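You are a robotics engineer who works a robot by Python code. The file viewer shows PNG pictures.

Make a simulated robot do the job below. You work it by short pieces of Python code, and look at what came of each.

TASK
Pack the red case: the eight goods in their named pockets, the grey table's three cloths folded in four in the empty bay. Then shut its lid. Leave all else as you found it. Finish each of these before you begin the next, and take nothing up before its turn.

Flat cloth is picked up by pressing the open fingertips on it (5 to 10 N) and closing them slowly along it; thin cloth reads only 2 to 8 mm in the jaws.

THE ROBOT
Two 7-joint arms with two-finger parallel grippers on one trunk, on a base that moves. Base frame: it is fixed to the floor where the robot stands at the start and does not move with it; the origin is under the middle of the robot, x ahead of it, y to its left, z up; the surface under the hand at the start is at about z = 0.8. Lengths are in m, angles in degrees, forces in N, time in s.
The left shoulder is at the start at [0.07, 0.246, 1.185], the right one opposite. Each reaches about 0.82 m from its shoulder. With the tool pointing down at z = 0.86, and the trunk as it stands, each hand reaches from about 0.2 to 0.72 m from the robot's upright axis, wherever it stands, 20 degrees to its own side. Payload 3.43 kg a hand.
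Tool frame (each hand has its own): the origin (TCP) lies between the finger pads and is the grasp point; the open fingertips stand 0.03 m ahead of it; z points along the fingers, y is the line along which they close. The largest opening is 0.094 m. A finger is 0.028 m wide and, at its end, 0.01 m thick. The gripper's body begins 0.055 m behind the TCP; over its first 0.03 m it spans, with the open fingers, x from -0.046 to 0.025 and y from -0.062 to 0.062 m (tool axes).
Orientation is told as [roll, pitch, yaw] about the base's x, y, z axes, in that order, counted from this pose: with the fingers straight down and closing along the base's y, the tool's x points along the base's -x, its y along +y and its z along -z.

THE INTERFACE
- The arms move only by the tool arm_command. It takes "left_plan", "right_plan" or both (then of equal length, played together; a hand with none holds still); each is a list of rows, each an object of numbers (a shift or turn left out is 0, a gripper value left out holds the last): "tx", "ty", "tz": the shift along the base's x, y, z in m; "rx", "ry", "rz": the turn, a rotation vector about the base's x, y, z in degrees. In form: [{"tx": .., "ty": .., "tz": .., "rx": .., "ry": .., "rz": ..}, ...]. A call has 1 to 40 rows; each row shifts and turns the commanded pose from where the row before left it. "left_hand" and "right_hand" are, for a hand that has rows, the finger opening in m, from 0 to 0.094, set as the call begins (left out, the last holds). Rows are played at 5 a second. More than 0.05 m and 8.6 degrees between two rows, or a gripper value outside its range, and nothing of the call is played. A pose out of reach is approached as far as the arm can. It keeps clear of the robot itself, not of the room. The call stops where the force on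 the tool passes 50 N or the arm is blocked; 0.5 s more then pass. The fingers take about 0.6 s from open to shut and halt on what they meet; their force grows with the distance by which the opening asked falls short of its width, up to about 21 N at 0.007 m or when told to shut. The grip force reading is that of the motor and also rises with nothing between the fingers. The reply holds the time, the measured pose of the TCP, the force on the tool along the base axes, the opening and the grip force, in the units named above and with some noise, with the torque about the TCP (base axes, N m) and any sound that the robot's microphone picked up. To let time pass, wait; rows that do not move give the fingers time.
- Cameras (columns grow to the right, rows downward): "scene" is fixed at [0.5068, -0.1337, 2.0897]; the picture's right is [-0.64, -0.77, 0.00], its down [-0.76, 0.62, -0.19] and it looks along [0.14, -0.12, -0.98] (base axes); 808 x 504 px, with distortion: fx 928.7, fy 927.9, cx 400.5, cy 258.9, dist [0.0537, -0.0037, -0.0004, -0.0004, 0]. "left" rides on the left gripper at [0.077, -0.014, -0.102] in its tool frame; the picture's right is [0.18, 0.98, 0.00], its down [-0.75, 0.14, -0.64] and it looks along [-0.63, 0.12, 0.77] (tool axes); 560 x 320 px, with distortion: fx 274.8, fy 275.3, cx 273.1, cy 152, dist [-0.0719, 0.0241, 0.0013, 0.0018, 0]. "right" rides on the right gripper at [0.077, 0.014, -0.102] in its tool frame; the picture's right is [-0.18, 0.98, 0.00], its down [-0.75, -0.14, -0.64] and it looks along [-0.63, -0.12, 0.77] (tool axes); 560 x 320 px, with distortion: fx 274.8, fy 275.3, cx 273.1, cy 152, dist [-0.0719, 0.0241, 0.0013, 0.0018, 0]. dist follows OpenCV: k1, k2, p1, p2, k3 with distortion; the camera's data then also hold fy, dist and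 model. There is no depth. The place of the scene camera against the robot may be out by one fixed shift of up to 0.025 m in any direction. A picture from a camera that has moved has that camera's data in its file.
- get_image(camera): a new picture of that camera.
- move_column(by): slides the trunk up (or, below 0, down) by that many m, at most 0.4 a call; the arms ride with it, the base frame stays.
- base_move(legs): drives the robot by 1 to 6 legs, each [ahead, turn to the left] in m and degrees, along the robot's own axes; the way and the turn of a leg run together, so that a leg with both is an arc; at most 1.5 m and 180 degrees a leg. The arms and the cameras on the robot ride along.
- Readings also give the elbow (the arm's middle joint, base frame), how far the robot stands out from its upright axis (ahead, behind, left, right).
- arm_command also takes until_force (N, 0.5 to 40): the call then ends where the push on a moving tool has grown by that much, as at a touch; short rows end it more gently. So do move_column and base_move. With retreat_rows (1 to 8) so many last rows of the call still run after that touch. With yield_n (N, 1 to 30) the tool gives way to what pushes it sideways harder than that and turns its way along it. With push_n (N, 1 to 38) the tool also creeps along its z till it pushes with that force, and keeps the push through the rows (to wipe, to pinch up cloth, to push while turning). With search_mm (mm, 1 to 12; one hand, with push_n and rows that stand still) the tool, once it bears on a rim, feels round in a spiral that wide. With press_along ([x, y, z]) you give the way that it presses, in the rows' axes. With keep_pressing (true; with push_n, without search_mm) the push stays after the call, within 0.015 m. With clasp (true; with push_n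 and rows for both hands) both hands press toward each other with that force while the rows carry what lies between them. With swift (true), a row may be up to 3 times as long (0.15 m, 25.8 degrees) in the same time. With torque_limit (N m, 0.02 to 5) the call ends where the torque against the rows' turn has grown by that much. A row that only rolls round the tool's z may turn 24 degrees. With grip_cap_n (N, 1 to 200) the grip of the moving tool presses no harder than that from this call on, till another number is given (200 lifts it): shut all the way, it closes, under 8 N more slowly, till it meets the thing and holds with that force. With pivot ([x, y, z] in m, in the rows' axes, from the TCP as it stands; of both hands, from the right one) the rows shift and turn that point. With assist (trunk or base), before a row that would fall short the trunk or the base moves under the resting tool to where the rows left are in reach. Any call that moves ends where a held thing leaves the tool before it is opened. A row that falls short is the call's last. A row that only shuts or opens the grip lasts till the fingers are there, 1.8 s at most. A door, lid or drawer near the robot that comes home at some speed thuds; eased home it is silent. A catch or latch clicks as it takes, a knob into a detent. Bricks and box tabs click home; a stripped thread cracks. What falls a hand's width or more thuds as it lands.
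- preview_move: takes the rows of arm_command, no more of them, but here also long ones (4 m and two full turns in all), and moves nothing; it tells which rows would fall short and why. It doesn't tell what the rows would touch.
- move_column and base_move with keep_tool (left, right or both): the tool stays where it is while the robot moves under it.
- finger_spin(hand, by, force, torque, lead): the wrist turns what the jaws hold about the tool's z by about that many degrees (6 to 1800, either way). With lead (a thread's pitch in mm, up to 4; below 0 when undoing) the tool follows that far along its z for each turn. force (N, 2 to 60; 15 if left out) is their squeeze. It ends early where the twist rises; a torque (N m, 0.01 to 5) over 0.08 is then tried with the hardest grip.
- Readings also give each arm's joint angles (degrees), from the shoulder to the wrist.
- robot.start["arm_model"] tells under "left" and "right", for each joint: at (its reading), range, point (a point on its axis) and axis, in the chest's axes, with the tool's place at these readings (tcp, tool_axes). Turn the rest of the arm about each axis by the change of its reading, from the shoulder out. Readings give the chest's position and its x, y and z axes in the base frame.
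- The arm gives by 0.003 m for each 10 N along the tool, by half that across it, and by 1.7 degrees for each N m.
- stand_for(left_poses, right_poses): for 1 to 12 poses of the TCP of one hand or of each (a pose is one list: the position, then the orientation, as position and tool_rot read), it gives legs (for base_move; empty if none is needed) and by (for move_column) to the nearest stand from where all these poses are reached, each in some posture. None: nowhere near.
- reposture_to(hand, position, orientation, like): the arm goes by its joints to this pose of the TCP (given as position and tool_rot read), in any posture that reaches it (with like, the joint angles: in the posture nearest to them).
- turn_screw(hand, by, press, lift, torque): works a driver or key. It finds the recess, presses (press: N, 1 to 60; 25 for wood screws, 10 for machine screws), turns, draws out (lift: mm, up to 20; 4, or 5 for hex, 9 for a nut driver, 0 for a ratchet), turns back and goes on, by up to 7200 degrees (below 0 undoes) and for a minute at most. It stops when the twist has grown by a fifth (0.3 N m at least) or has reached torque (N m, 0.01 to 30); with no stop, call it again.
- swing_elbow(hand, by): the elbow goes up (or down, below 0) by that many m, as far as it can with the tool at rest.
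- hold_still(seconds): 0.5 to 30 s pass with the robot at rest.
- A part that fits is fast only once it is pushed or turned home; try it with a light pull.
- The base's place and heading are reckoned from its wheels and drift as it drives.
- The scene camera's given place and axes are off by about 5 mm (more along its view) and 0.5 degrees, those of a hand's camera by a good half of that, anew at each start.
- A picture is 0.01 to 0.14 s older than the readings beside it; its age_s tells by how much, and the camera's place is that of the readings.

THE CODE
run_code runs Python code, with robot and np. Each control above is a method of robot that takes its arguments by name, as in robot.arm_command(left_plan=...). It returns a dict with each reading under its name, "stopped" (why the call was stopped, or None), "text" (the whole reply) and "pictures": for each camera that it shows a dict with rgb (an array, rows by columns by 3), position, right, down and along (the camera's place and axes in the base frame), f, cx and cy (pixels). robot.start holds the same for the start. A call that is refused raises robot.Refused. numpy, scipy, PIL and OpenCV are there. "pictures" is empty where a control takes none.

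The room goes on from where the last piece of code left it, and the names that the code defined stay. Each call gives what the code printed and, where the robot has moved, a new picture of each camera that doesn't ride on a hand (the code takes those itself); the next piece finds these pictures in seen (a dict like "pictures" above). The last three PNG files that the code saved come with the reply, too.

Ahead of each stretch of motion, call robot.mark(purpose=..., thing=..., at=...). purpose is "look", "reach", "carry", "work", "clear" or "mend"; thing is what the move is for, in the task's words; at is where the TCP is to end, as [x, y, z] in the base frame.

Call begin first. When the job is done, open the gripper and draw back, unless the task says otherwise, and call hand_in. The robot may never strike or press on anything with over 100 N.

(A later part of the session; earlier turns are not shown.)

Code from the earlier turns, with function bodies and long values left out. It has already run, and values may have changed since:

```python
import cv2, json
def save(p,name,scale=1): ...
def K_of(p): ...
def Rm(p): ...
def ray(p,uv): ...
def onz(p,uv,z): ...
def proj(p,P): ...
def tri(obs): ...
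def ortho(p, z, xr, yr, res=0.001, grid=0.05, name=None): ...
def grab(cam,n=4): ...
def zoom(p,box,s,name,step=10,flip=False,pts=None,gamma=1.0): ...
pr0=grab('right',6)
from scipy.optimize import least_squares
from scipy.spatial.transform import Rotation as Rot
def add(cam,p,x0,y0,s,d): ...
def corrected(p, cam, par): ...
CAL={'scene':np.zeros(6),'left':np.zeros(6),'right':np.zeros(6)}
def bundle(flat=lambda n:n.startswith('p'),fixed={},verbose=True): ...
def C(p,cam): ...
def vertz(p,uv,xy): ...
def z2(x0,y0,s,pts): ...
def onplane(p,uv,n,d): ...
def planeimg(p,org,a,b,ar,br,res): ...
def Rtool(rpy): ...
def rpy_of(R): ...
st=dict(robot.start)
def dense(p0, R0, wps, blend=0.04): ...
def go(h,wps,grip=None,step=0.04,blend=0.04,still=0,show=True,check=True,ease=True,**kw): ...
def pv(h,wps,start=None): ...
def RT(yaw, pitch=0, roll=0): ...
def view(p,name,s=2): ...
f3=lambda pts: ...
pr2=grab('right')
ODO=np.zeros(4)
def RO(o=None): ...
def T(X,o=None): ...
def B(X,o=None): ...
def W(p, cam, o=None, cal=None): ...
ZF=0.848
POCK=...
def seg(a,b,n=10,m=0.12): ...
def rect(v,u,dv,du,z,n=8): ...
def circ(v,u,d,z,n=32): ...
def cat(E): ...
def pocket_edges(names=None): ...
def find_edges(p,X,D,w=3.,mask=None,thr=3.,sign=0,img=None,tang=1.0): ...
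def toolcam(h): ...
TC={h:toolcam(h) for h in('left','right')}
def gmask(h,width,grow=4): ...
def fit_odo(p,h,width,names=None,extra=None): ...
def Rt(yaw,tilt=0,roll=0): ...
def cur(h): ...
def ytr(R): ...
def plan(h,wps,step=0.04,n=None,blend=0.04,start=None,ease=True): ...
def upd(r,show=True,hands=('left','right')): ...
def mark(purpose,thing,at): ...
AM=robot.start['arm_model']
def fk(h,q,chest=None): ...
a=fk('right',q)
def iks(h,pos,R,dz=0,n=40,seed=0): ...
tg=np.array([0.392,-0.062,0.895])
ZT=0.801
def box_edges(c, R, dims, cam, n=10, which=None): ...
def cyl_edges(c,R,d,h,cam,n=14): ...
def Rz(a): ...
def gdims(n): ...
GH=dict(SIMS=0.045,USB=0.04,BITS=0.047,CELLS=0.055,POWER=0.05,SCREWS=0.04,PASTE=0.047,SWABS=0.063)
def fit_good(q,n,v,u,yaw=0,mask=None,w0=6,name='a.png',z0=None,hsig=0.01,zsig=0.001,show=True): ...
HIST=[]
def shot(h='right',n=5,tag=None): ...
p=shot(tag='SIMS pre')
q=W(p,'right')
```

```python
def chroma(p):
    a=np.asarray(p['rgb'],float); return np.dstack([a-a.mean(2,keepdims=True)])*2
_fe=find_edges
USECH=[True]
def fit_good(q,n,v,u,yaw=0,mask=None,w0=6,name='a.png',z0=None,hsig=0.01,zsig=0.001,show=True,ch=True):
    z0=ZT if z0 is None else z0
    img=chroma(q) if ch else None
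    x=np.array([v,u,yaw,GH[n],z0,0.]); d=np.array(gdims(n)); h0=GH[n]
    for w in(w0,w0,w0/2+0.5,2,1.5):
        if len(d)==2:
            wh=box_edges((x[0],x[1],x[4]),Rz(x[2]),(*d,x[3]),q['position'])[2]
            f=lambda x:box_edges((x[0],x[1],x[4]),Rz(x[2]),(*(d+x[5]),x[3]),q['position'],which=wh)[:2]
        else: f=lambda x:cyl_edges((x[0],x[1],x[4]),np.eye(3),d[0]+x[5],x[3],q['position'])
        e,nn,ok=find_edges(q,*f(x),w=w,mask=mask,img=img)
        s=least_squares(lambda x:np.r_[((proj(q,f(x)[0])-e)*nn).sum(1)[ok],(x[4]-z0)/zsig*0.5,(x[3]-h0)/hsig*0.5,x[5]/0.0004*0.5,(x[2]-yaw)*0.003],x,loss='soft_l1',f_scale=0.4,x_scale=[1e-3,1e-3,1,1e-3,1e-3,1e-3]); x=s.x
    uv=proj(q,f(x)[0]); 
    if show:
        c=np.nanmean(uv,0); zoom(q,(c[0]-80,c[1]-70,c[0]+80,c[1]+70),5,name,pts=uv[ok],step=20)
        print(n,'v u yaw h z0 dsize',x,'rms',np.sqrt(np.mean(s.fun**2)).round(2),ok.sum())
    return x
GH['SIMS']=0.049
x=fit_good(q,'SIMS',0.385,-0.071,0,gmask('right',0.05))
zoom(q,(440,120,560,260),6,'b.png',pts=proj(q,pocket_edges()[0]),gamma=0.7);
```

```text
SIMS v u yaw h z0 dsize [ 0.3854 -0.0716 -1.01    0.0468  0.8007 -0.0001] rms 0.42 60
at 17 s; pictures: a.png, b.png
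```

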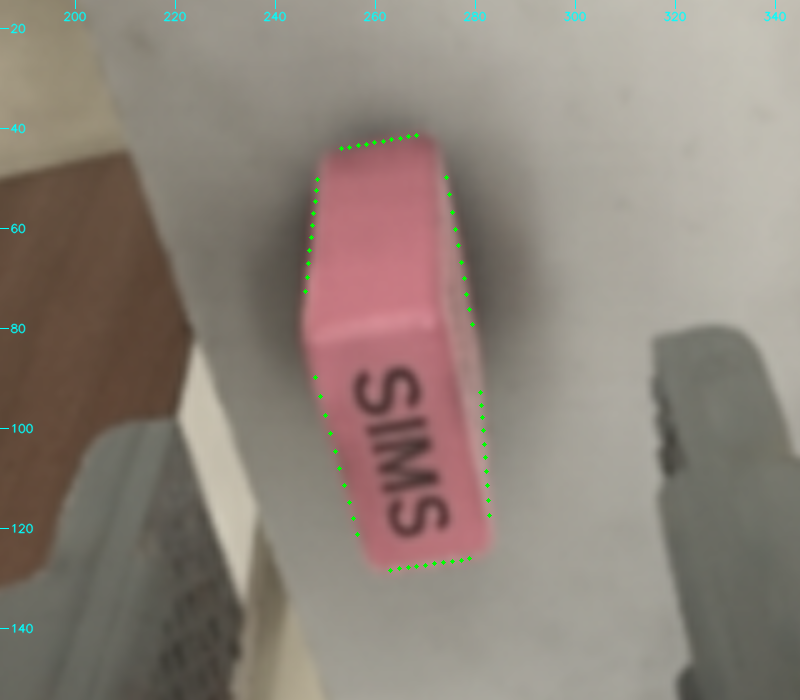

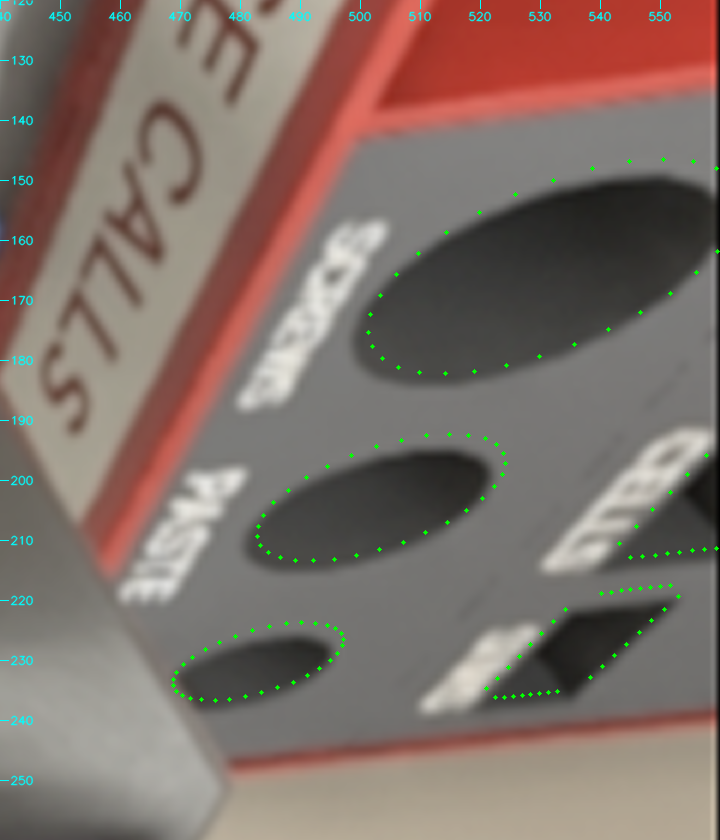

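```python
G={}
def grasp(n,x,tilt,dtip=0.028,yaw=None,off=0.001,cap=12,via=None):
    yaw=x[2]-90 if yaw is None else yaw
    R=Rt(yaw,tilt); t=np.radians(tilt)
    ztcp=x[4]+dtip+0.03*np.cos(t)+0.014*abs(np.sin(t))
    zc=(x[4]+dtip+x[4]+x[3])/2
    c=np.array([x[0],x[1],zc]); tg=c-R[:,2]*(ztcp-zc)/np.cos(t)+Rz(yaw)@[-off,0,0]
    mark('reach',n,tg)
    p0=cur('right')[0]
    wp=[] if via is None else list(via)
    go('right',wp+[(np.r_[tg[:2],max(tg[2]+0.02,(p0[2]+tg[2])/2) if via is None else tg[2]+0.03],R),(tg,R)],step=0.02,blend=0.015)
    upd(robot.arm_command(right_plan=[dict(tx=0.)],right_hand=0.0,grip_cap_n=cap),hands=('right',))
    p,Rg=cur('right')
    G[n]=dict(x=x,yaw=yaw,tilt=tilt,c=Rg.T@(np.array([x[0],x[1],x[4]])-p),R=Rg.T@Rz(x[2]))
    GH[n]=x[3]
grasp('SIMS',x,6)
p=shot(tag='SIMS held'); q=W(p,'right')
x2=fit_good(q,'SIMS',x[0],x[1],x[2],gmask('right',0.0165,3),w0=4,hsig=0.001); view(p,'b.png',2)
```

```text
right t 17.9 vuz [ 0.3857 -0.0683  0.8603] ytr [-91.    6.1   0.1] F [-0.9  0.  -0.4] w 0.0496 gf 0.1 elb [ 0.41 -0.16  1.37] q [128, 41, -10, 136, 39, 33, 11]
right t 20.1 vuz [ 0.3861 -0.068   0.8599] ytr [-91.    6.1   0.1] F [-0.9 -0.2 -0.2] w 0.0163 gf 12.5 elb [ 0.41 -0.16  1.37] q [128, 41, -9, 136, 39, 33, 11]
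SIMS v u yaw h z0 dsize [ 0.3837 -0.0707 -3.1104  0.0475  0.801  -0.0008] rms 0.42 30
at 20 s; pictures: scene, a.png, b.png
```

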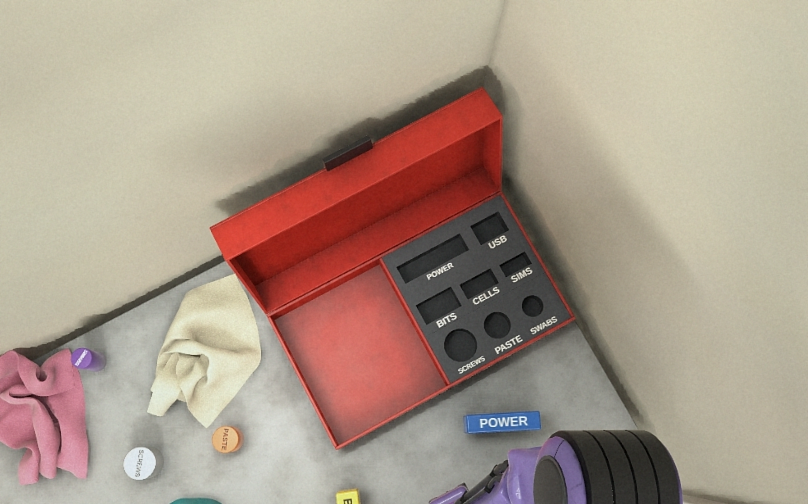

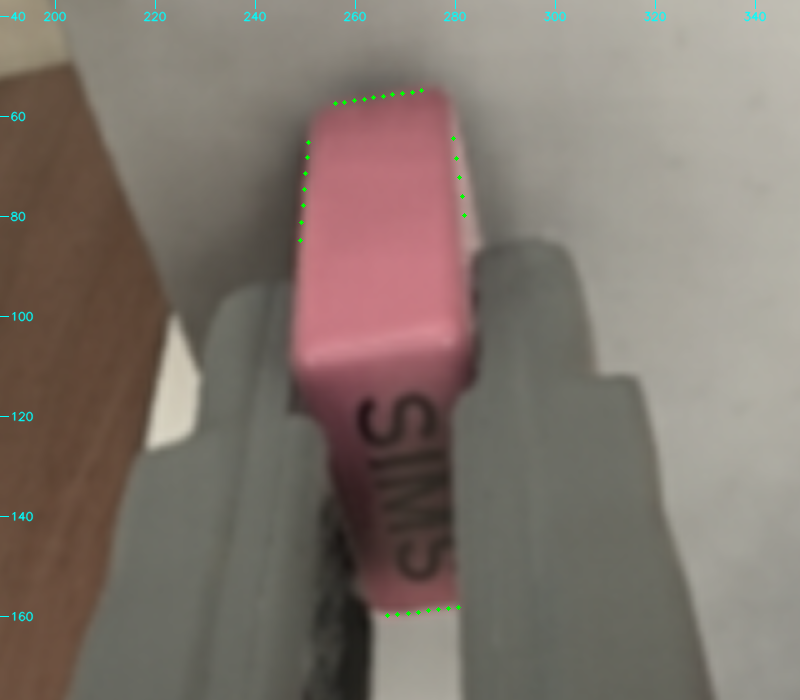

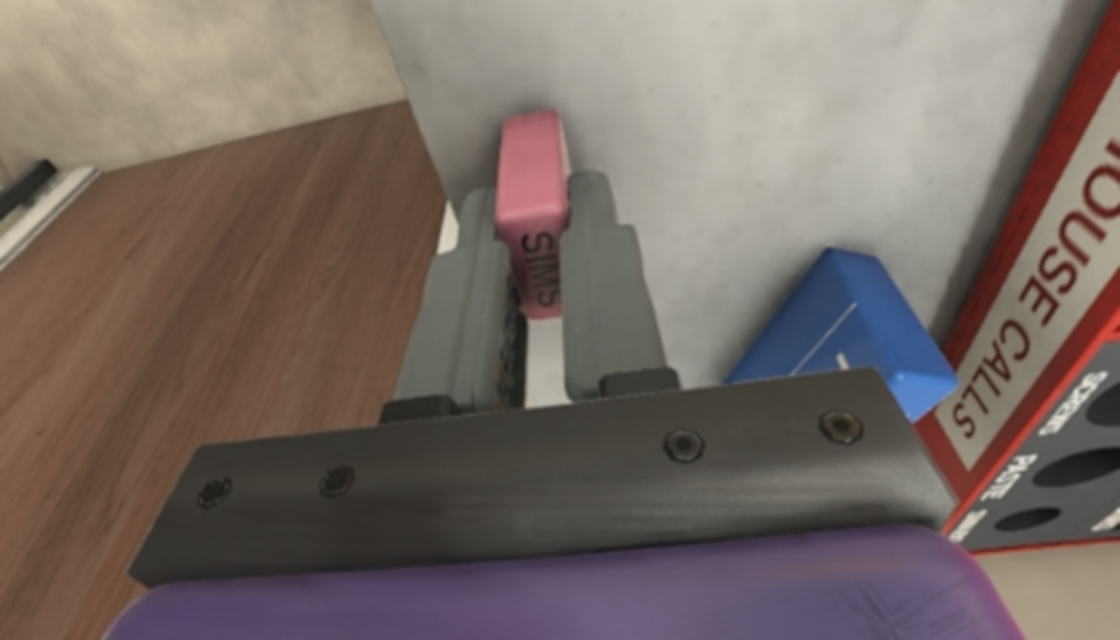

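```python
def hover_pose(n,dz=0.010,yawobj=0):
    g=G[n]; R=Rt(-90,g['tilt']); c=g['c'].copy()
    k=POCK[n]
    return np.array([k[0],k[1],ZF+dz])-R@c,R
G['SIMS']['c'][1]=0
tg,R=hover_pose('SIMS',0.012); print(tg)
mark('carry','SIMS',tg+[0,0,-0.037])
p0=cur('right')[0]
go('right',[(p0+[0.002,0,0.035],None),([0.44,-0.08,0.945],None),(tg+[-0.02,0.02,0.03],R),(tg,R)],blend=0.03)
p=shot(tag='SIMS hover'); q=W(p,'right')
zoom(q,(120,0,420,200),5,'a.png',pts=proj(q,pocket_edges()[0]),gamma=0.7,step=20);
```

```text
[ 0.6456 -0.2857  0.9192]
right t 23.4 vuz [ 0.6451 -0.2862  0.92  ] ytr [-90.    5.8  -0.1] F [-0.5 -0.6 -0.9] w 0.0163 gf 12.5 elb [ 0.39 -0.21  1.32] q [121, 56, 4, 69, 117, 56, -108]
at 23 s; pictures: scene, a.png
```

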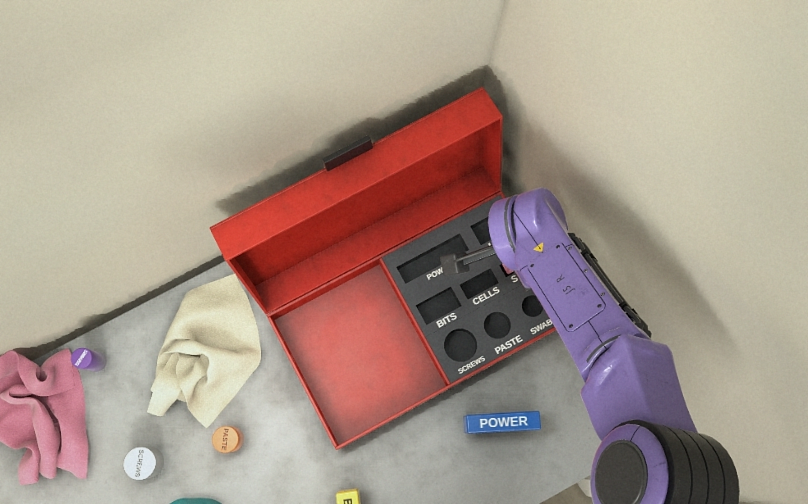

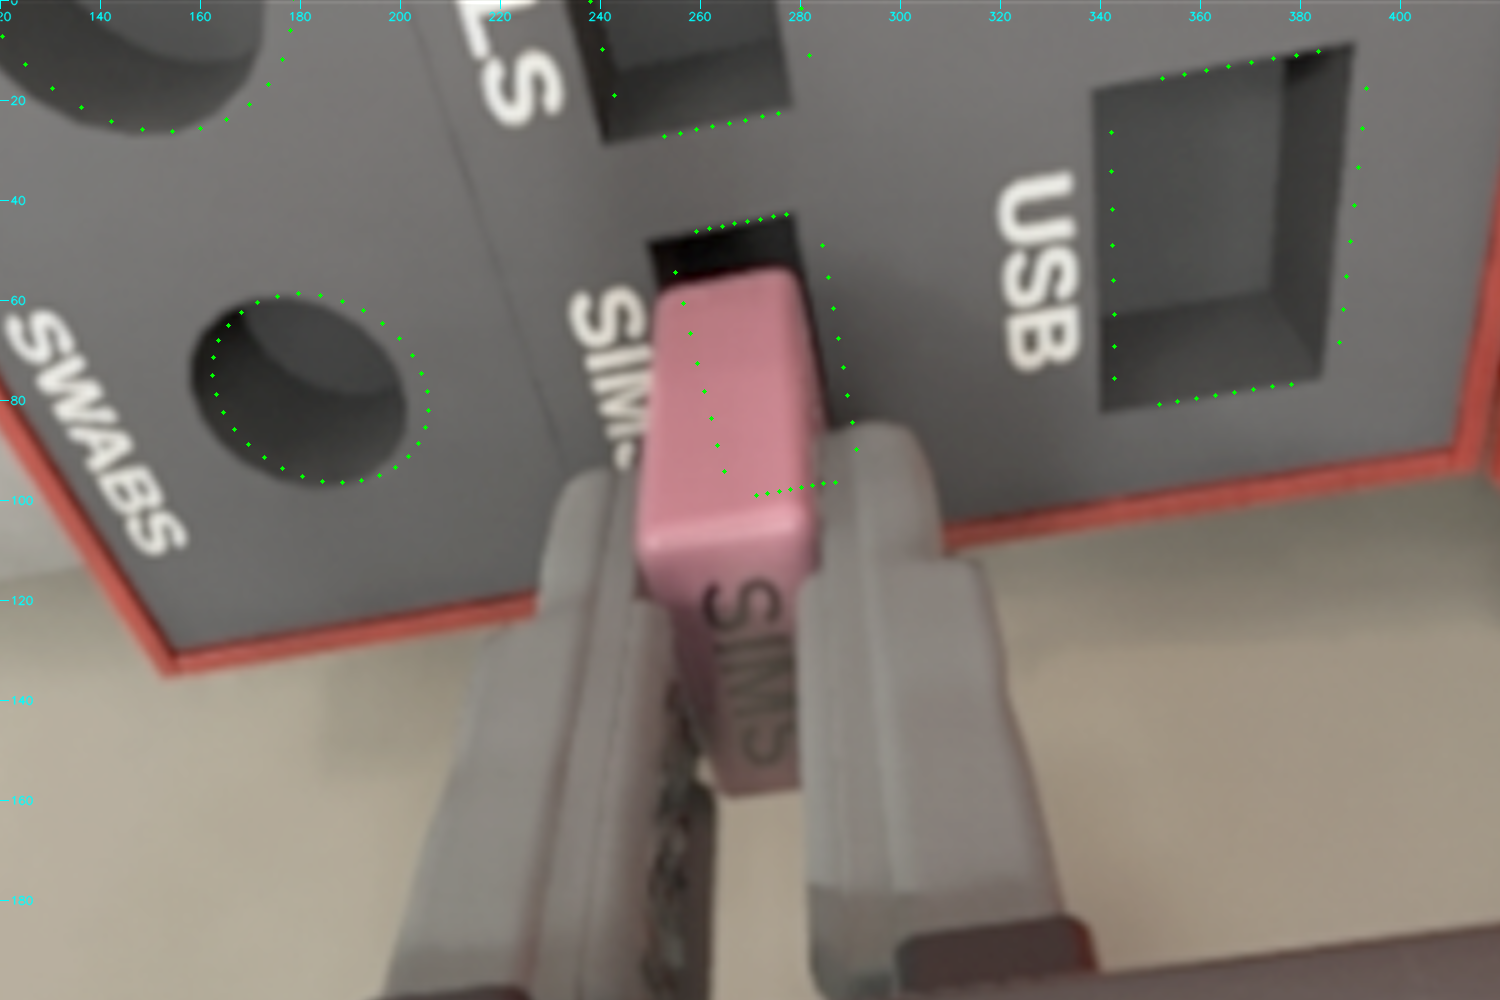

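```python
def pnp(p,h,mask,names=None,w0=5,d0=None):
    # free 6-dof fit of one picture to the pocket pattern; gives edge observations
    X,D=pocket_edges(names); d=np.zeros(6) if d0 is None else np.array(d0,float)
    base=W(p,h)
    for w in(w0,w0,3,1.5):
        e,nn,ok=find_edges(corrected(base,h,d),X,D,w=w,mask=mask)
        s=least_squares(lambda d:np.r_[((proj(corrected(base,h,d),X)-e)*nn).sum(1)[ok],d[:3]/0.003*0.3,d[3:]/0.004*0.3],d,loss='soft_l1',f_scale=0.3,x_scale=1e-3); d=s.x
    r=((proj(corrected(base,h,d),X)-e)*nn).sum(1); ok&=np.abs(np.nan_to_num(r,nan=9))<0.8
    return d,(X[ok],e[ok],nn[ok]),np.sqrt(np.mean(r[ok]**2))
def objmask(q,n,c,R=np.eye(3),grow=4):
    d=gdims(n); m=np.zeros((320,560),np.uint8)
    if len(d)==2: pts=[np.array(c)+R@[a*d[0]/2,b*d[1]/2,z] for a in(-1,1) for b in(-1,1) for z in(0,GH[n])]
    else: pts=[np.array(c)+R@[np.cos(a)*d[0]/2,np.sin(a)*d[0]/2,z] for a in np.arange(0,6.28,0.3) for z in(0,GH[n])]
    uv=proj(q,np.array(pts)); uv=uv[np.isfinite(uv[:,0])]
    if len(uv)>2: cv2.fillConvexPoly(m,cv2.convexHull(uv.round().astype(np.int32)),1)
    return cv2.dilate(m,np.ones((2*grow+1,2*grow+1),np.uint8))>0
pp,Rr=cur('right'); cobj=pp+Rr@G['SIMS']['c']
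EO=[]
ph=HIST[-1][2]; ppre=HIST[0][2]
m=gmask('right',0.0165)|objmask(W(ph,'right'),'SIMS',cobj,grow=6)
d,ob,r=pnp(ph,'right',m); print(d,len(ob[0]),r); EO.append((ph,'B',ob))
m=np.ones((320,560),bool); m[130:245,465:]=False
d,ob,r=pnp(ppre,'right',m,['SCREWS','PASTE','SWABS'],w0=4); print(d,len(ob[0]),r); EO.append((ppre,'B',ob))
d,ob,r=pnp(pr2,'right',gmask('right',0.094),w0=2); print(d,len(ob[0]),r); EO.append((pr2,'B',ob))
ob_=ODO.copy(); ODO[:]=0
d,ob,r=pnp(pr0,'right',gmask('right',0.094),w0=2); print(d,len(ob[0]),r); EO.append((pr0,'A',ob)); ODO[:]=ob_
# finger tip inner edges in the open picture (tool frame)
def finger_obs(p,width):
    q=corrected(dict(TC['right'],rgb=p['rgb']),'right',CAL['right'])
    X,D=cat([seg((0.013,s*width/2,0.029),(-0.013,s*width/2,0.029),10) for s in(1,-1)])
    e,nn,ok=find_edges(q,X,D,w=4); return X[ok],e[ok],nn[ok]
def calib(apply=True):
    n=len(EO)
    def res(x):
        cal=x[:6]; o={'A':np.r_[x[10:12],x[8],x[12]],'B':x[6:10]}; r=[]
        for i,(p,k,(X,e,nn)) in enumerate(EO):
            dd=x[13+6*i:19+6*i]
            q=corrected(W(p,'right',o[k],cal),'right',dd)
            r+= [((proj(q,X)-e)*nn).sum(1)/0.3*min(1,np.sqrt(40/len(X))),dd[:3]/0.0005,dd[3:]/np.radians(0.1)]
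        r+=[cal[:3]/0.002,cal[3:]/np.radians(0.3),x[10:12]/0.003,[x[12]/0.3]]
        return np.concatenate(r)
    x=np.r_[CAL['right'],ODO,0,0,0,np.zeros(6*n)]
    s=least_squares(res,x,x_scale='jac'); x=s.x
    print('cal',x[:3],np.degrees(x[3:6]),'odo',x[6:10],'A',x[10:13]); print(x[13:].reshape(-1,6)*[1e3,1e3,1e3,57.3,57.3,57.3])
    if apply: CAL['right']=x[:6]; ODO[:]=x[6:10]
print(CAL['right'],ODO); calib()
def held_fit(p,n,name='a.png',w0=4,width=None):
    # pose of the held good and of the pockets, both as this one picture shows them
    pp,Rr=cur('right'); cobj=pp+Rr@G[n]['c']; q=W(p,'right'); gm=gmask('right',st['right_grip_width'],3)
    m=gm|objmask(q,n,cobj,grow=6)
    for k in DONE: m|=objmask(q,k,(POCK[k][0],POCK[k][1],0.823),grow=5)
    d,ob,r=pnp(p,'right',m,[k for k in POCK if k not in DONE],w0=3); print('pnp',d[:3],np.degrees(d[3:]),len(ob[0]),round(r,2))
    q2=corrected(q,'right',d); sh=q2['position']-q['position']
    x=fit_good(q2,n,cobj[0]+sh[0],cobj[1]+sh[1],0,gm,w0=w0,z0=cobj[2]+sh[2],hsig=0.0007,zsig=0.0007,name=name)
    print('pred',cobj,'offset to pocket (mm)',((x[:2]-POCK[n][:2])*1000).round(2),'yaw',x[2].round(2))
    return x,ob
DONE=[]
x,ob=held_fit(ph,'SIMS')
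```

```text
[ 0.0028 -0.0011  0.0013 -0.0013 -0.0018  0.0004] 96 0.15386342624312793
[ 0.0006 -0.0012 -0.0015  0.0049  0.0014  0.    ] 90 0.21853932908357687
[-0.0007  0.0019 -0.0023  0.0024  0.004   0.0034] 186 0.23984834993644466
[ 0.0004  0.0003 -0.0009 -0.0007 -0.0003 -0.0008] 200 0.23507860631171226
[ 0.0001 -0.0012  0.0005  0.0047 -0.0012 -0.0004] [-0.001  -0.0065  0.0012  0.565 ]
cal [ 0.0008 -0.0016 -0.0015] [ 0.2267  0.023  -0.1265] odo [ 0.001  -0.0057 -0.0011  0.3462] A [ 0.0015 -0.0001 -0.0818]
[[ 0.3477 -0.0562  0.554  -0.0258  0.0233  0.0001]
 [-0.2724 -0.3195 -0.2389  0.0919 -0.0083  0.0157]
 [-0.0219  0.1229 -0.2871  0.0075  0.0012 -0.0383]
 [-0.0045  0.1541 -0.1198 -0.0484 -0.0137  0.0083]]
pnp [ 0.0006 -0.0001  0.0006] [-0.0536 -0.0527 -0.0297] 96 0.16
SIMS v u yaw h z0 dsize [ 0.6461 -0.2901  0.2476  0.0478  0.8581 -0.0003] rms 0.19 27
pred [ 0.6459 -0.2911  0.8585] offset to pocket (mm) [ 0.48 -0.92] yaw 0.25
at 23 s; pictures: a.png
```

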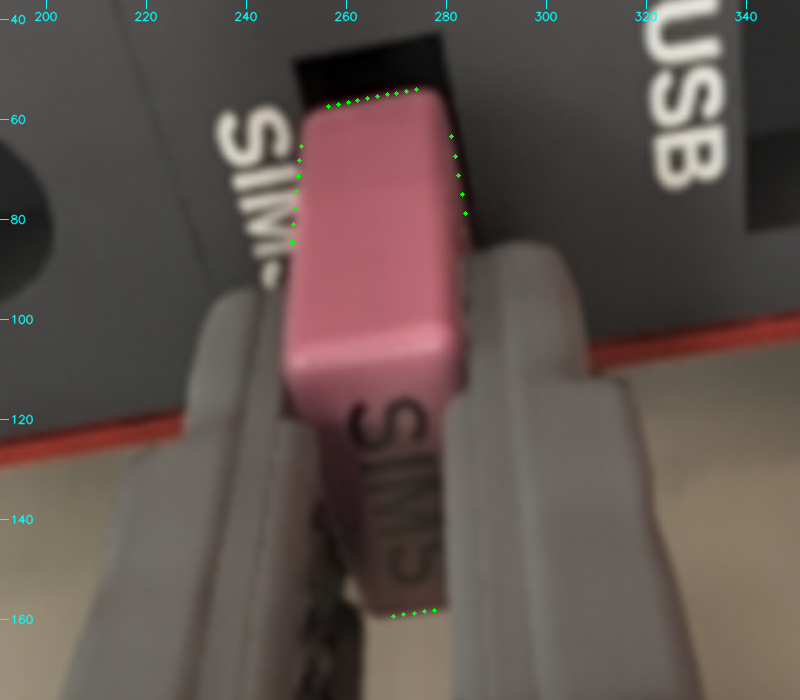

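```python
def rows_t(ds,rots=None):
    R=RO().T; out=[]
    for i,d in enumerate(ds):
        w=np.zeros(3) if rots is None else R@np.array(rots[i],float)
        out.append(dict(zip(('tx','ty','tz','rx','ry','rz'),map(float,np.r_[R@np.array(d,float),w]))))
    return out
def insert(n,x,dyaw=0.,force=4):
    k=POCK[n]; d=np.array(k[:2])-x[:2]; gap=x[4]-ZF; total=x[4]-0.823+0.003
    p0=cur('right')[0]; mark('carry',n,p0+[d[0],d[1],-(x[4]-0.823)])
    a=max(0.001,gap*0.3); ds=[(d[0]*0.7,d[1]*0.7,-a),(d[0]*0.3,d[1]*0.3,-a)]; rest=total-2*a; m=int(np.ceil(rest/0.004))
    ds+=[(0,0,-rest/m)]*m; rots=[(0,0,dyaw*0.7),(0,0,dyaw*0.3)]+[(0,0,0)]*m
    upd(robot.arm_command(right_plan=rows_t(ds,rots),until_force=force),hands=('right',))
    print('bottom now at',round(x[4]+cur('right')[0][2]-p0[2],4))
insert('SIMS',x)
p=shot(tag='SIMS in'); zoom(p,(180,20,380,180),5,'a.png',step=20);
```

```text
STOPPED: stopped in row 11 (right hand): the force on the tool changed by as much as was asked; the commanded pose now lies on the row's line, as far along as the tool got
stopped in row 11 (right hand): the force on the tool changed by as much as was asked; the commanded pose now lies on the row's line, as far along as the tool got
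right t 26.5 vuz [ 0.6462 -0.2865  0.8819] ytr [-90.2   5.8  -0.1] F [-1.5  0.1 -0.2] w 0.0163 gf 12.8 elb [ 0.4  -0.21  1.29] q [112, 56, 10, 65, 119, 53, -108]
bottom now at 0.8223
at 26 s; pictures: scene, a.png
```

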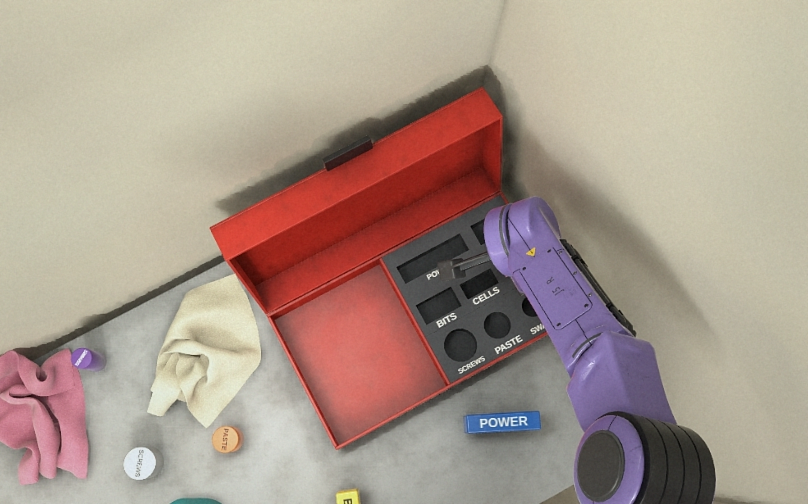

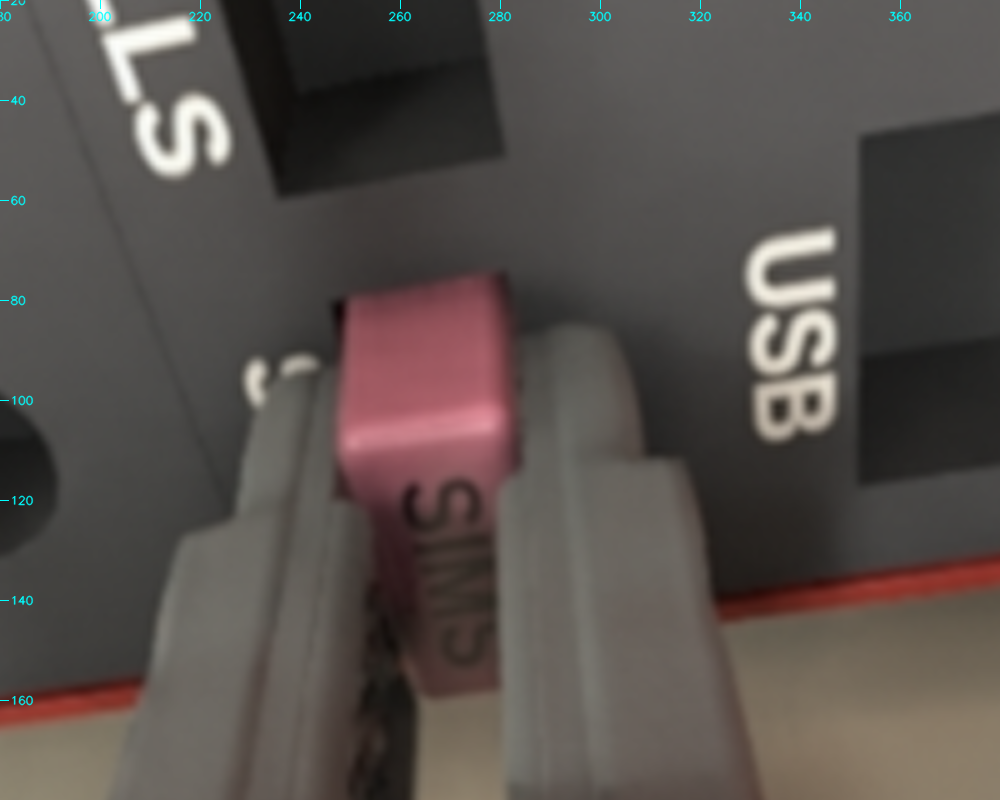

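```python
def release_to(n,nxt,tg,R,width,via=(),rise=0.06):
    p0,R0=cur('right')
    mark('clear',n,p0+[0,0,rise])
    wps=[(p0+[0,0,rise],None)]+list(via)+[(tg,R)]
    rows=[dict(tx=0.)]*2+plan('right',wps,0.04,blend=0.025)
    t=robot.preview_move(right_plan=rows)['text']
    assert 'every row is in reach' in t,t
    mark('reach',nxt,tg)
    upd(robot.arm_command(right_plan=rows,right_hand=width),hands=('right',))
    DONE.append(n)
tg=np.array([0.417,0.372,0.897])
release_to('SIMS','USB',tg,Rt(-98,6),0.048,via=[([0.45,0.28,0.945],Rt(-96,6))])
p=shot(tag='USB pre'); q=W(p,'right'); view(p,'b.png',2)
x=fit_good(q,'USB',0.417,0.365,-8,gmask('right',0.048),ch=False)
```

```text
right t 32.3 vuz [0.4158 0.3724 0.8972] ytr [-97.9   6.   -0.3] F [-1.  -0.4 -0.4] w 0.0485 gf 0.1 elb [0.43 0.14 1.31] q [107, -16, 46, 88, 102, 60, -2]
USB v u yaw h z0 dsize [  0.4153   0.3658 -11.5868   0.0379   0.8008  -0.0003] rms 0.39 50
at 32 s; pictures: scene, b.png, a.png
```

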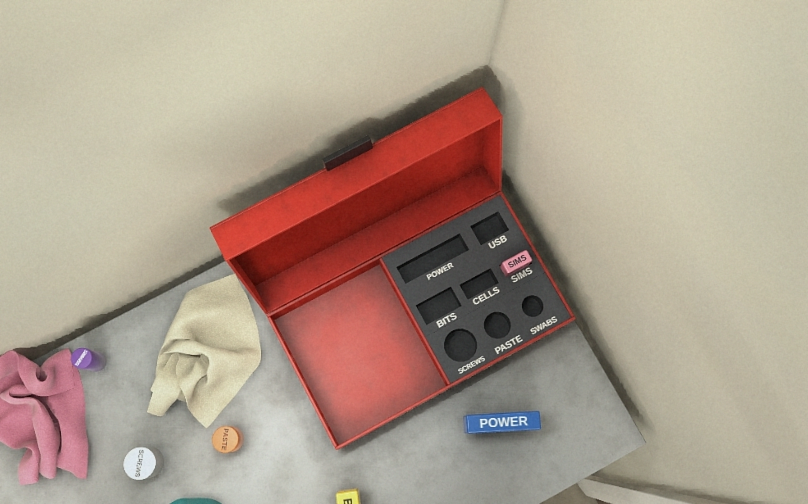

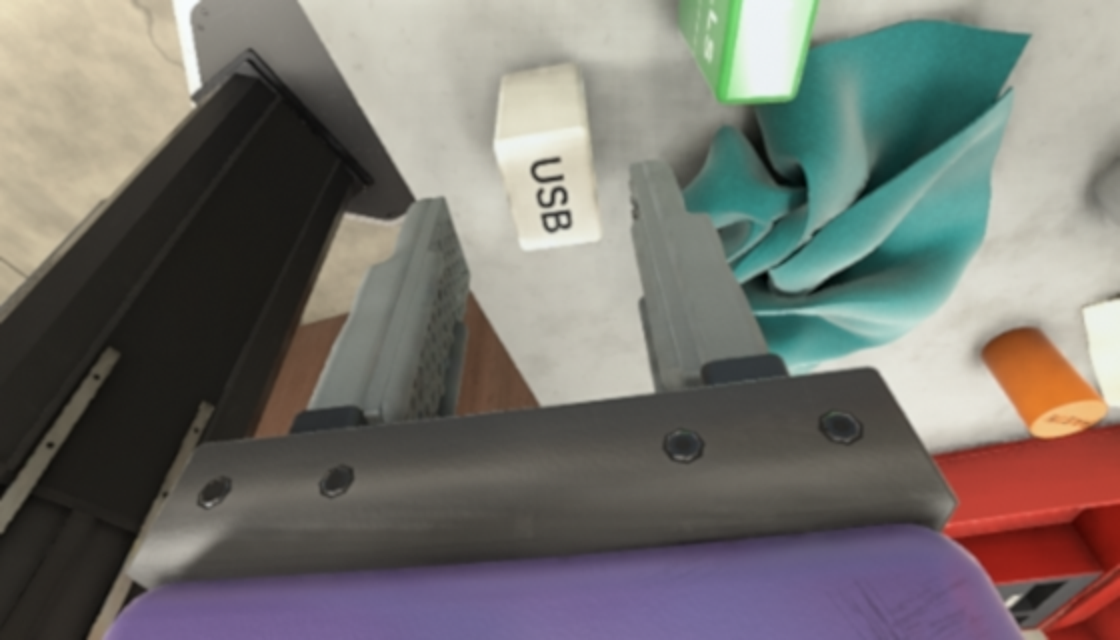

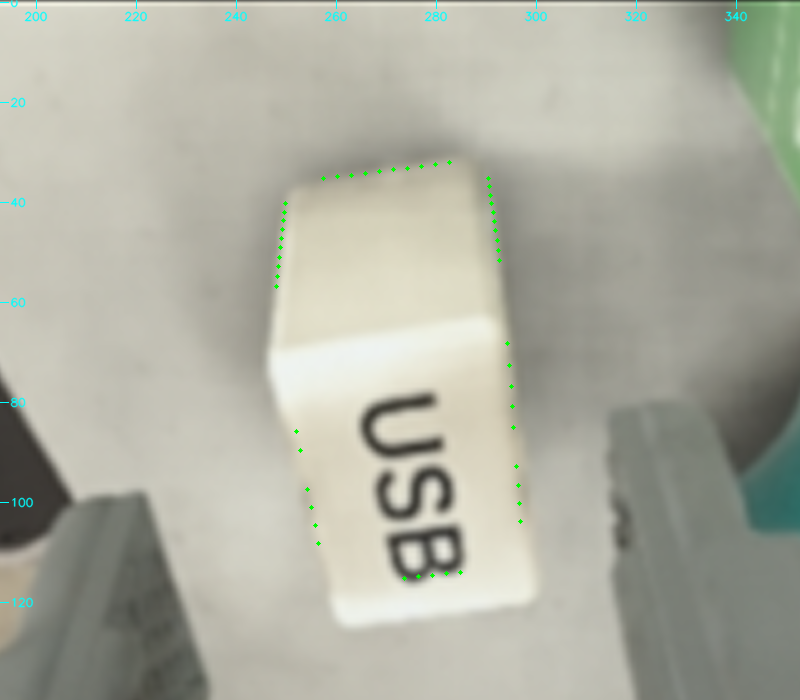

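```python
GH['USB']=0.043
x=fit_good(q,'USB',0.415,0.365,-10,gmask('right',0.048),ch=False,w0=3)
pUSBpre=q
```

```text
USB v u yaw h z0 dsize [ 0.4162  0.3658 -8.7365  0.0467  0.8009 -0.0004] rms 0.43 53
at 32 s; pictures: a.png
```

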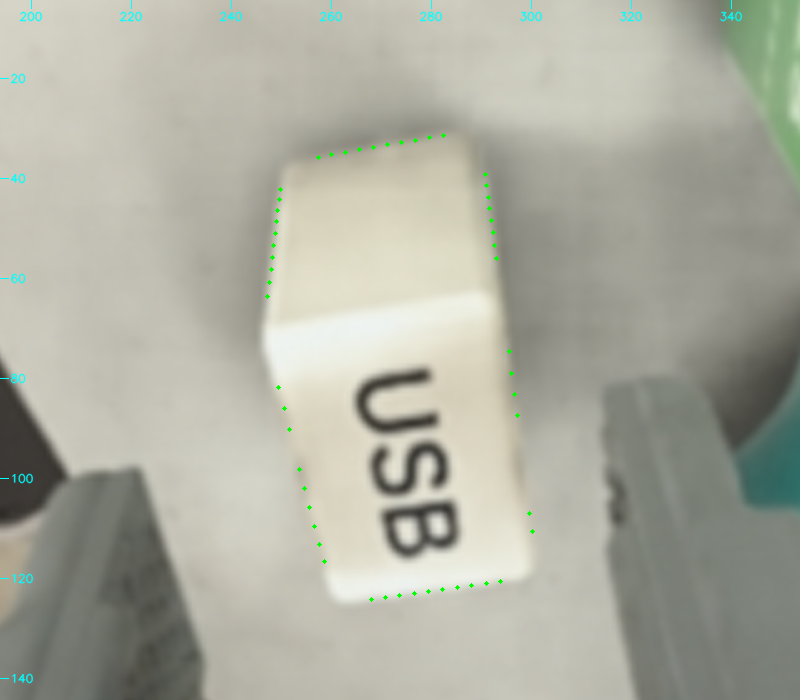

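```python
def carry(n,via,dz=0.010,lift=0.07,appr=(-0.012,0.012,0.035)):
    G[n]['c'][1]=0
    tg,R=hover_pose(n,dz)
    mark('carry',n,tg+[0,0,-0.025-dz])
    p0=cur('right')[0]
    go('right',[(p0+[0,0,lift],None)]+list(via)+[(tg+appr,R),(tg,R)],blend=0.03)
    p=shot(tag=n+' hover'); return p
grasp('USB',x,6)
assert abs(st['right_grip_width']-gdims('USB')[0])<0.003
p=carry('USB',[([0.62,-0.12,0.955],Rt(-92,6))],lift=0.08)
x,ob=held_fit(p,'USB'); view(p,'b.png',2)
```

```text
right t 33.6 vuz [0.4168 0.3688 0.86  ] ytr [-98.8   6.2   0. ] F [-1.1 -0.2 -0.9] w 0.0485 gf 0.0 elb [0.44 0.14 1.27] q [98, -14, 46, 84, 93, 61, 1]
right t 35.1 vuz [0.4166 0.3692 0.8604] ytr [-98.8   5.8   0.2] F [-1.3 -0.3 -1.3] w 0.0274 gf 12.7 elb [0.44 0.14 1.27] q [98, -14, 47, 84, 93, 61, 2]
right t 40.3 vuz [ 0.705  -0.2801  0.918 ] ytr [-90.3   6.1   0. ] F [-1.6 -0.4 -1.6] w 0.0274 gf 11.6 elb [ 0.42 -0.18  1.26] q [101, 52, 27, 48, 112, 68, -115]
pnp [ 0.0014 -0.      0.0008] [-0.002  -0.1826 -0.0913] 90 0.14
USB v u yaw h z0 dsize [ 0.7056 -0.284  -0.5509  0.0467  0.8579 -0.0002] rms 0.26 23
pred [ 0.705  -0.2839  0.8586] offset to pocket (mm) [ 0.09 -0.85] yaw -0.55
at 40 s; pictures: scene, a.png, b.png
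```

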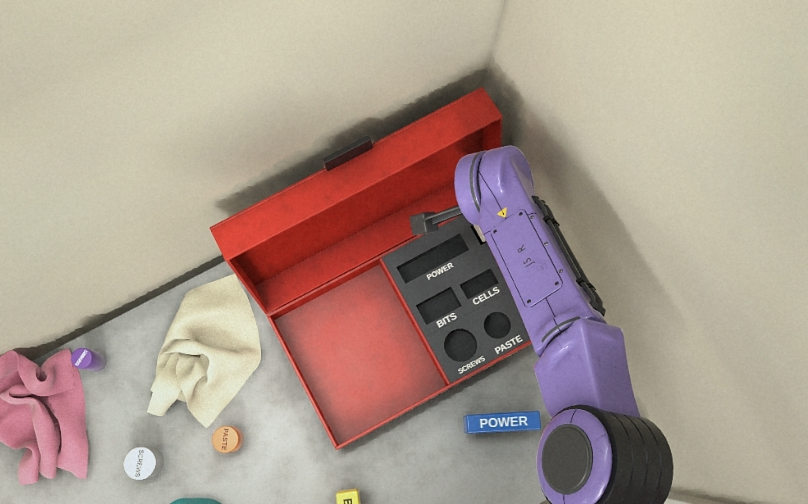

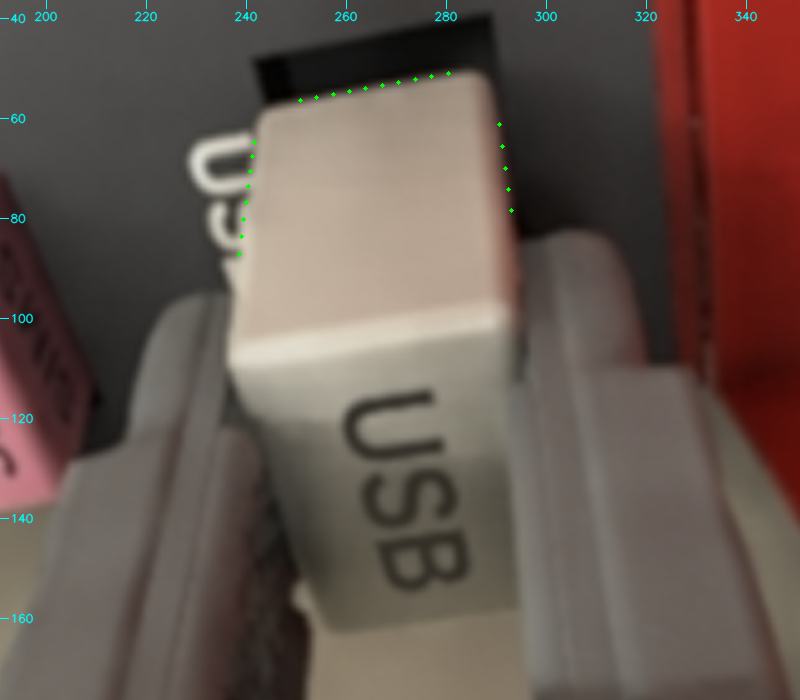

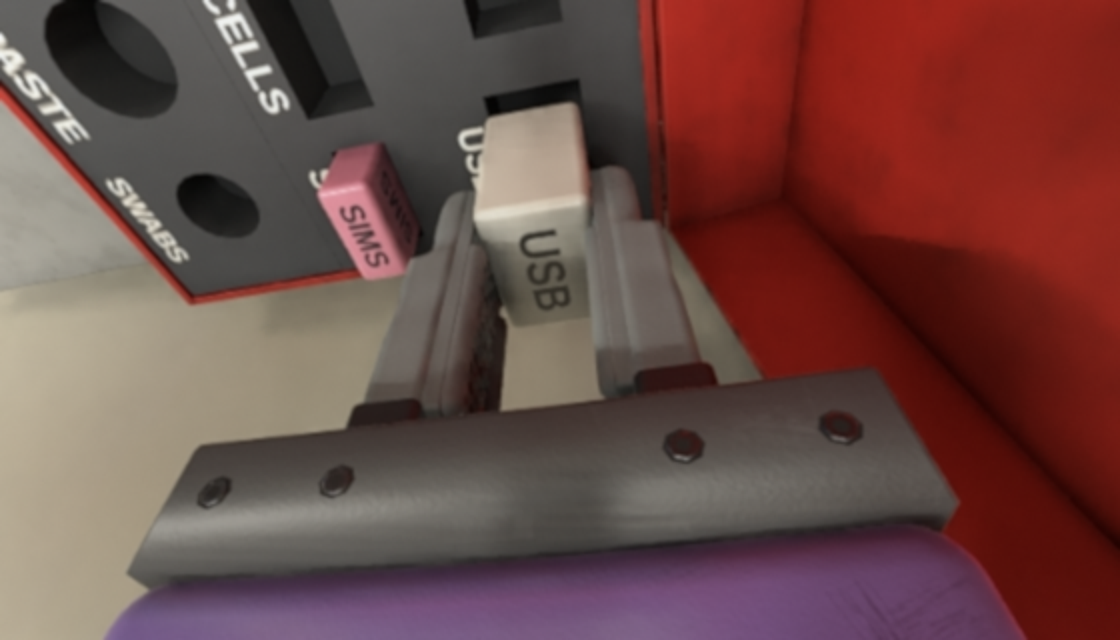

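```python
EO.append((p,'B',ob))
insert('USB',x,dyaw=0.4)
p=shot(tag='USB in'); zoom(p,(180,20,380,180),4,'a.png',step=20);
xc=fit_good(pUSBpre,'CELLS',0.484,0.404,-14,gmask('right',0.048),w0=3,name='b.png')
```

```text
STOPPED: stopped in row 10 (right hand): the force on the tool changed by as much as was asked; the commanded pose now lies on the row's line, as far along as the tool got
stopped in row 10 (right hand): the force on the tool changed by as much as was asked; the commanded pose now lies on the row's line, as far along as the tool got
right t 43.0 vuz [ 0.7062 -0.2792  0.8836] ytr [-89.8   6.1  -0.1] F [-1.1 -0.6 -0.3] w 0.0274 gf 12.2 elb [ 0.42 -0.17  1.23] q [92, 50, 31, 42, 115, 66, -117]
bottom now at 0.8235
CELLS v u yaw h z0 dsize [  0.4814   0.4058 -11.2791   0.0559   0.801    0.    ] rms 0.61 23
at 43 s; pictures: scene, a.png, b.png
```

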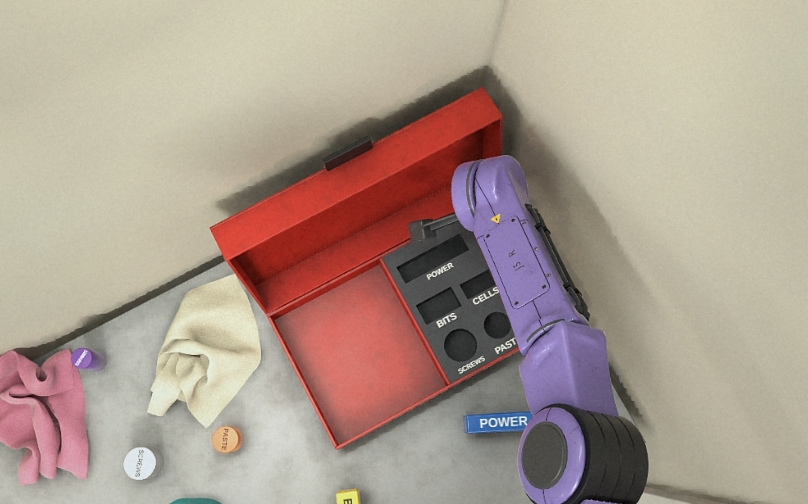

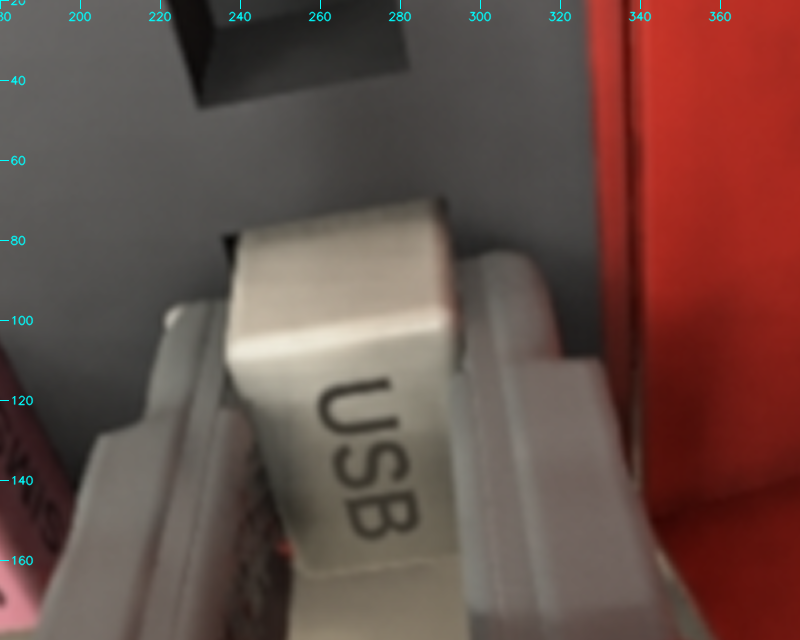

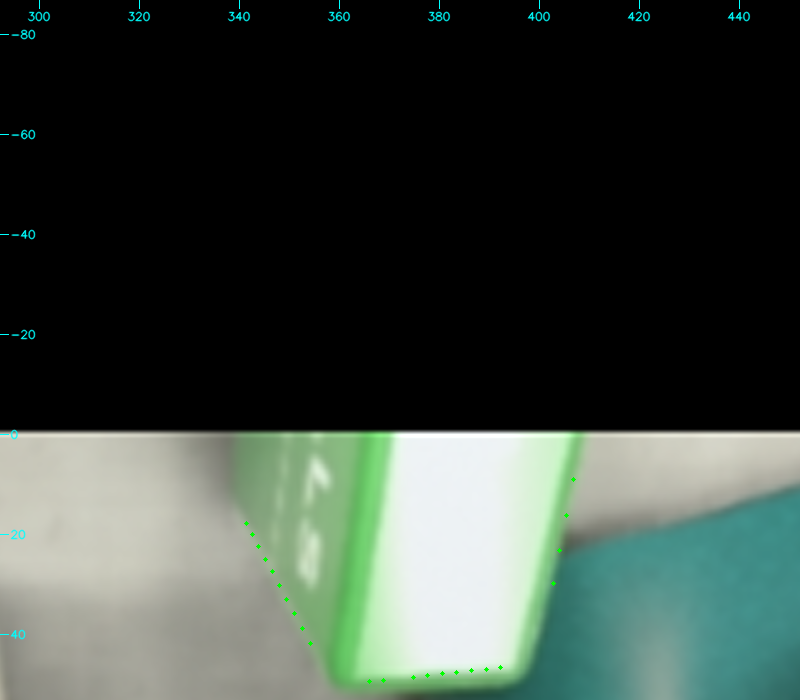

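```python
dirv=Rz(24)@[1,0,0]
pre=np.array([0.803,0.269,0.905])-dirv*0.034
mid=pre-dirv*0.09+[0,0,0.14]
release_to('USB','SWABS',mid,Rt(24,25),0.042,via=[([0.66,-0.10,0.99],Rt(-65,10))],rise=0.05)
mark('reach','SWABS',pre)
upd(robot.move_column(by=-0.10),hands=('right',))
go('right',[(pre,Rt(24,25))],step=0.03)
p=shot(tag='SWABS pre'); q=W(p,'right'); view(p,'b.png',2)
x=fit_good(q,'SWABS',0.803,0.269,0,gmask('right',0.042),w0=5)
```

```text
right t 48.6 vuz [0.6898 0.2194 1.0451] ytr [24.3 25.1 -0.3] F [-0.7 -0.7 -1.1] w 0.0425 gf 0.0 elb [ 0.45 -0.06  1.38] q [121, 24, 42, 93, 86, 47, -142]
right t 50.4 vuz [0.6897 0.2193 0.9462] ytr [24.2 25.2 -0.2] F [-0.5 -1.3  0.3] w 0.0425 gf 0.2 elb [ 0.45 -0.05  1.28] q [122, 24, 42, 93, 87, 47, -142]
right t 52.2 vuz [0.7713 0.2545 0.9041] ytr [24.  25.1  0.2] F [-0.1 -0.4 -0.6] w 0.0425 gf 0.1 elb [0.47 0.01 1.2 ] q [104, 13, 48, 62, 95, 50, -160]
SWABS v u yaw h z0 dsize [ 0.8028  0.2708 -0.      0.0634  0.8007 -0.0009] rms 0.4 42
at 52 s; pictures: scene, b.png, a.png
```

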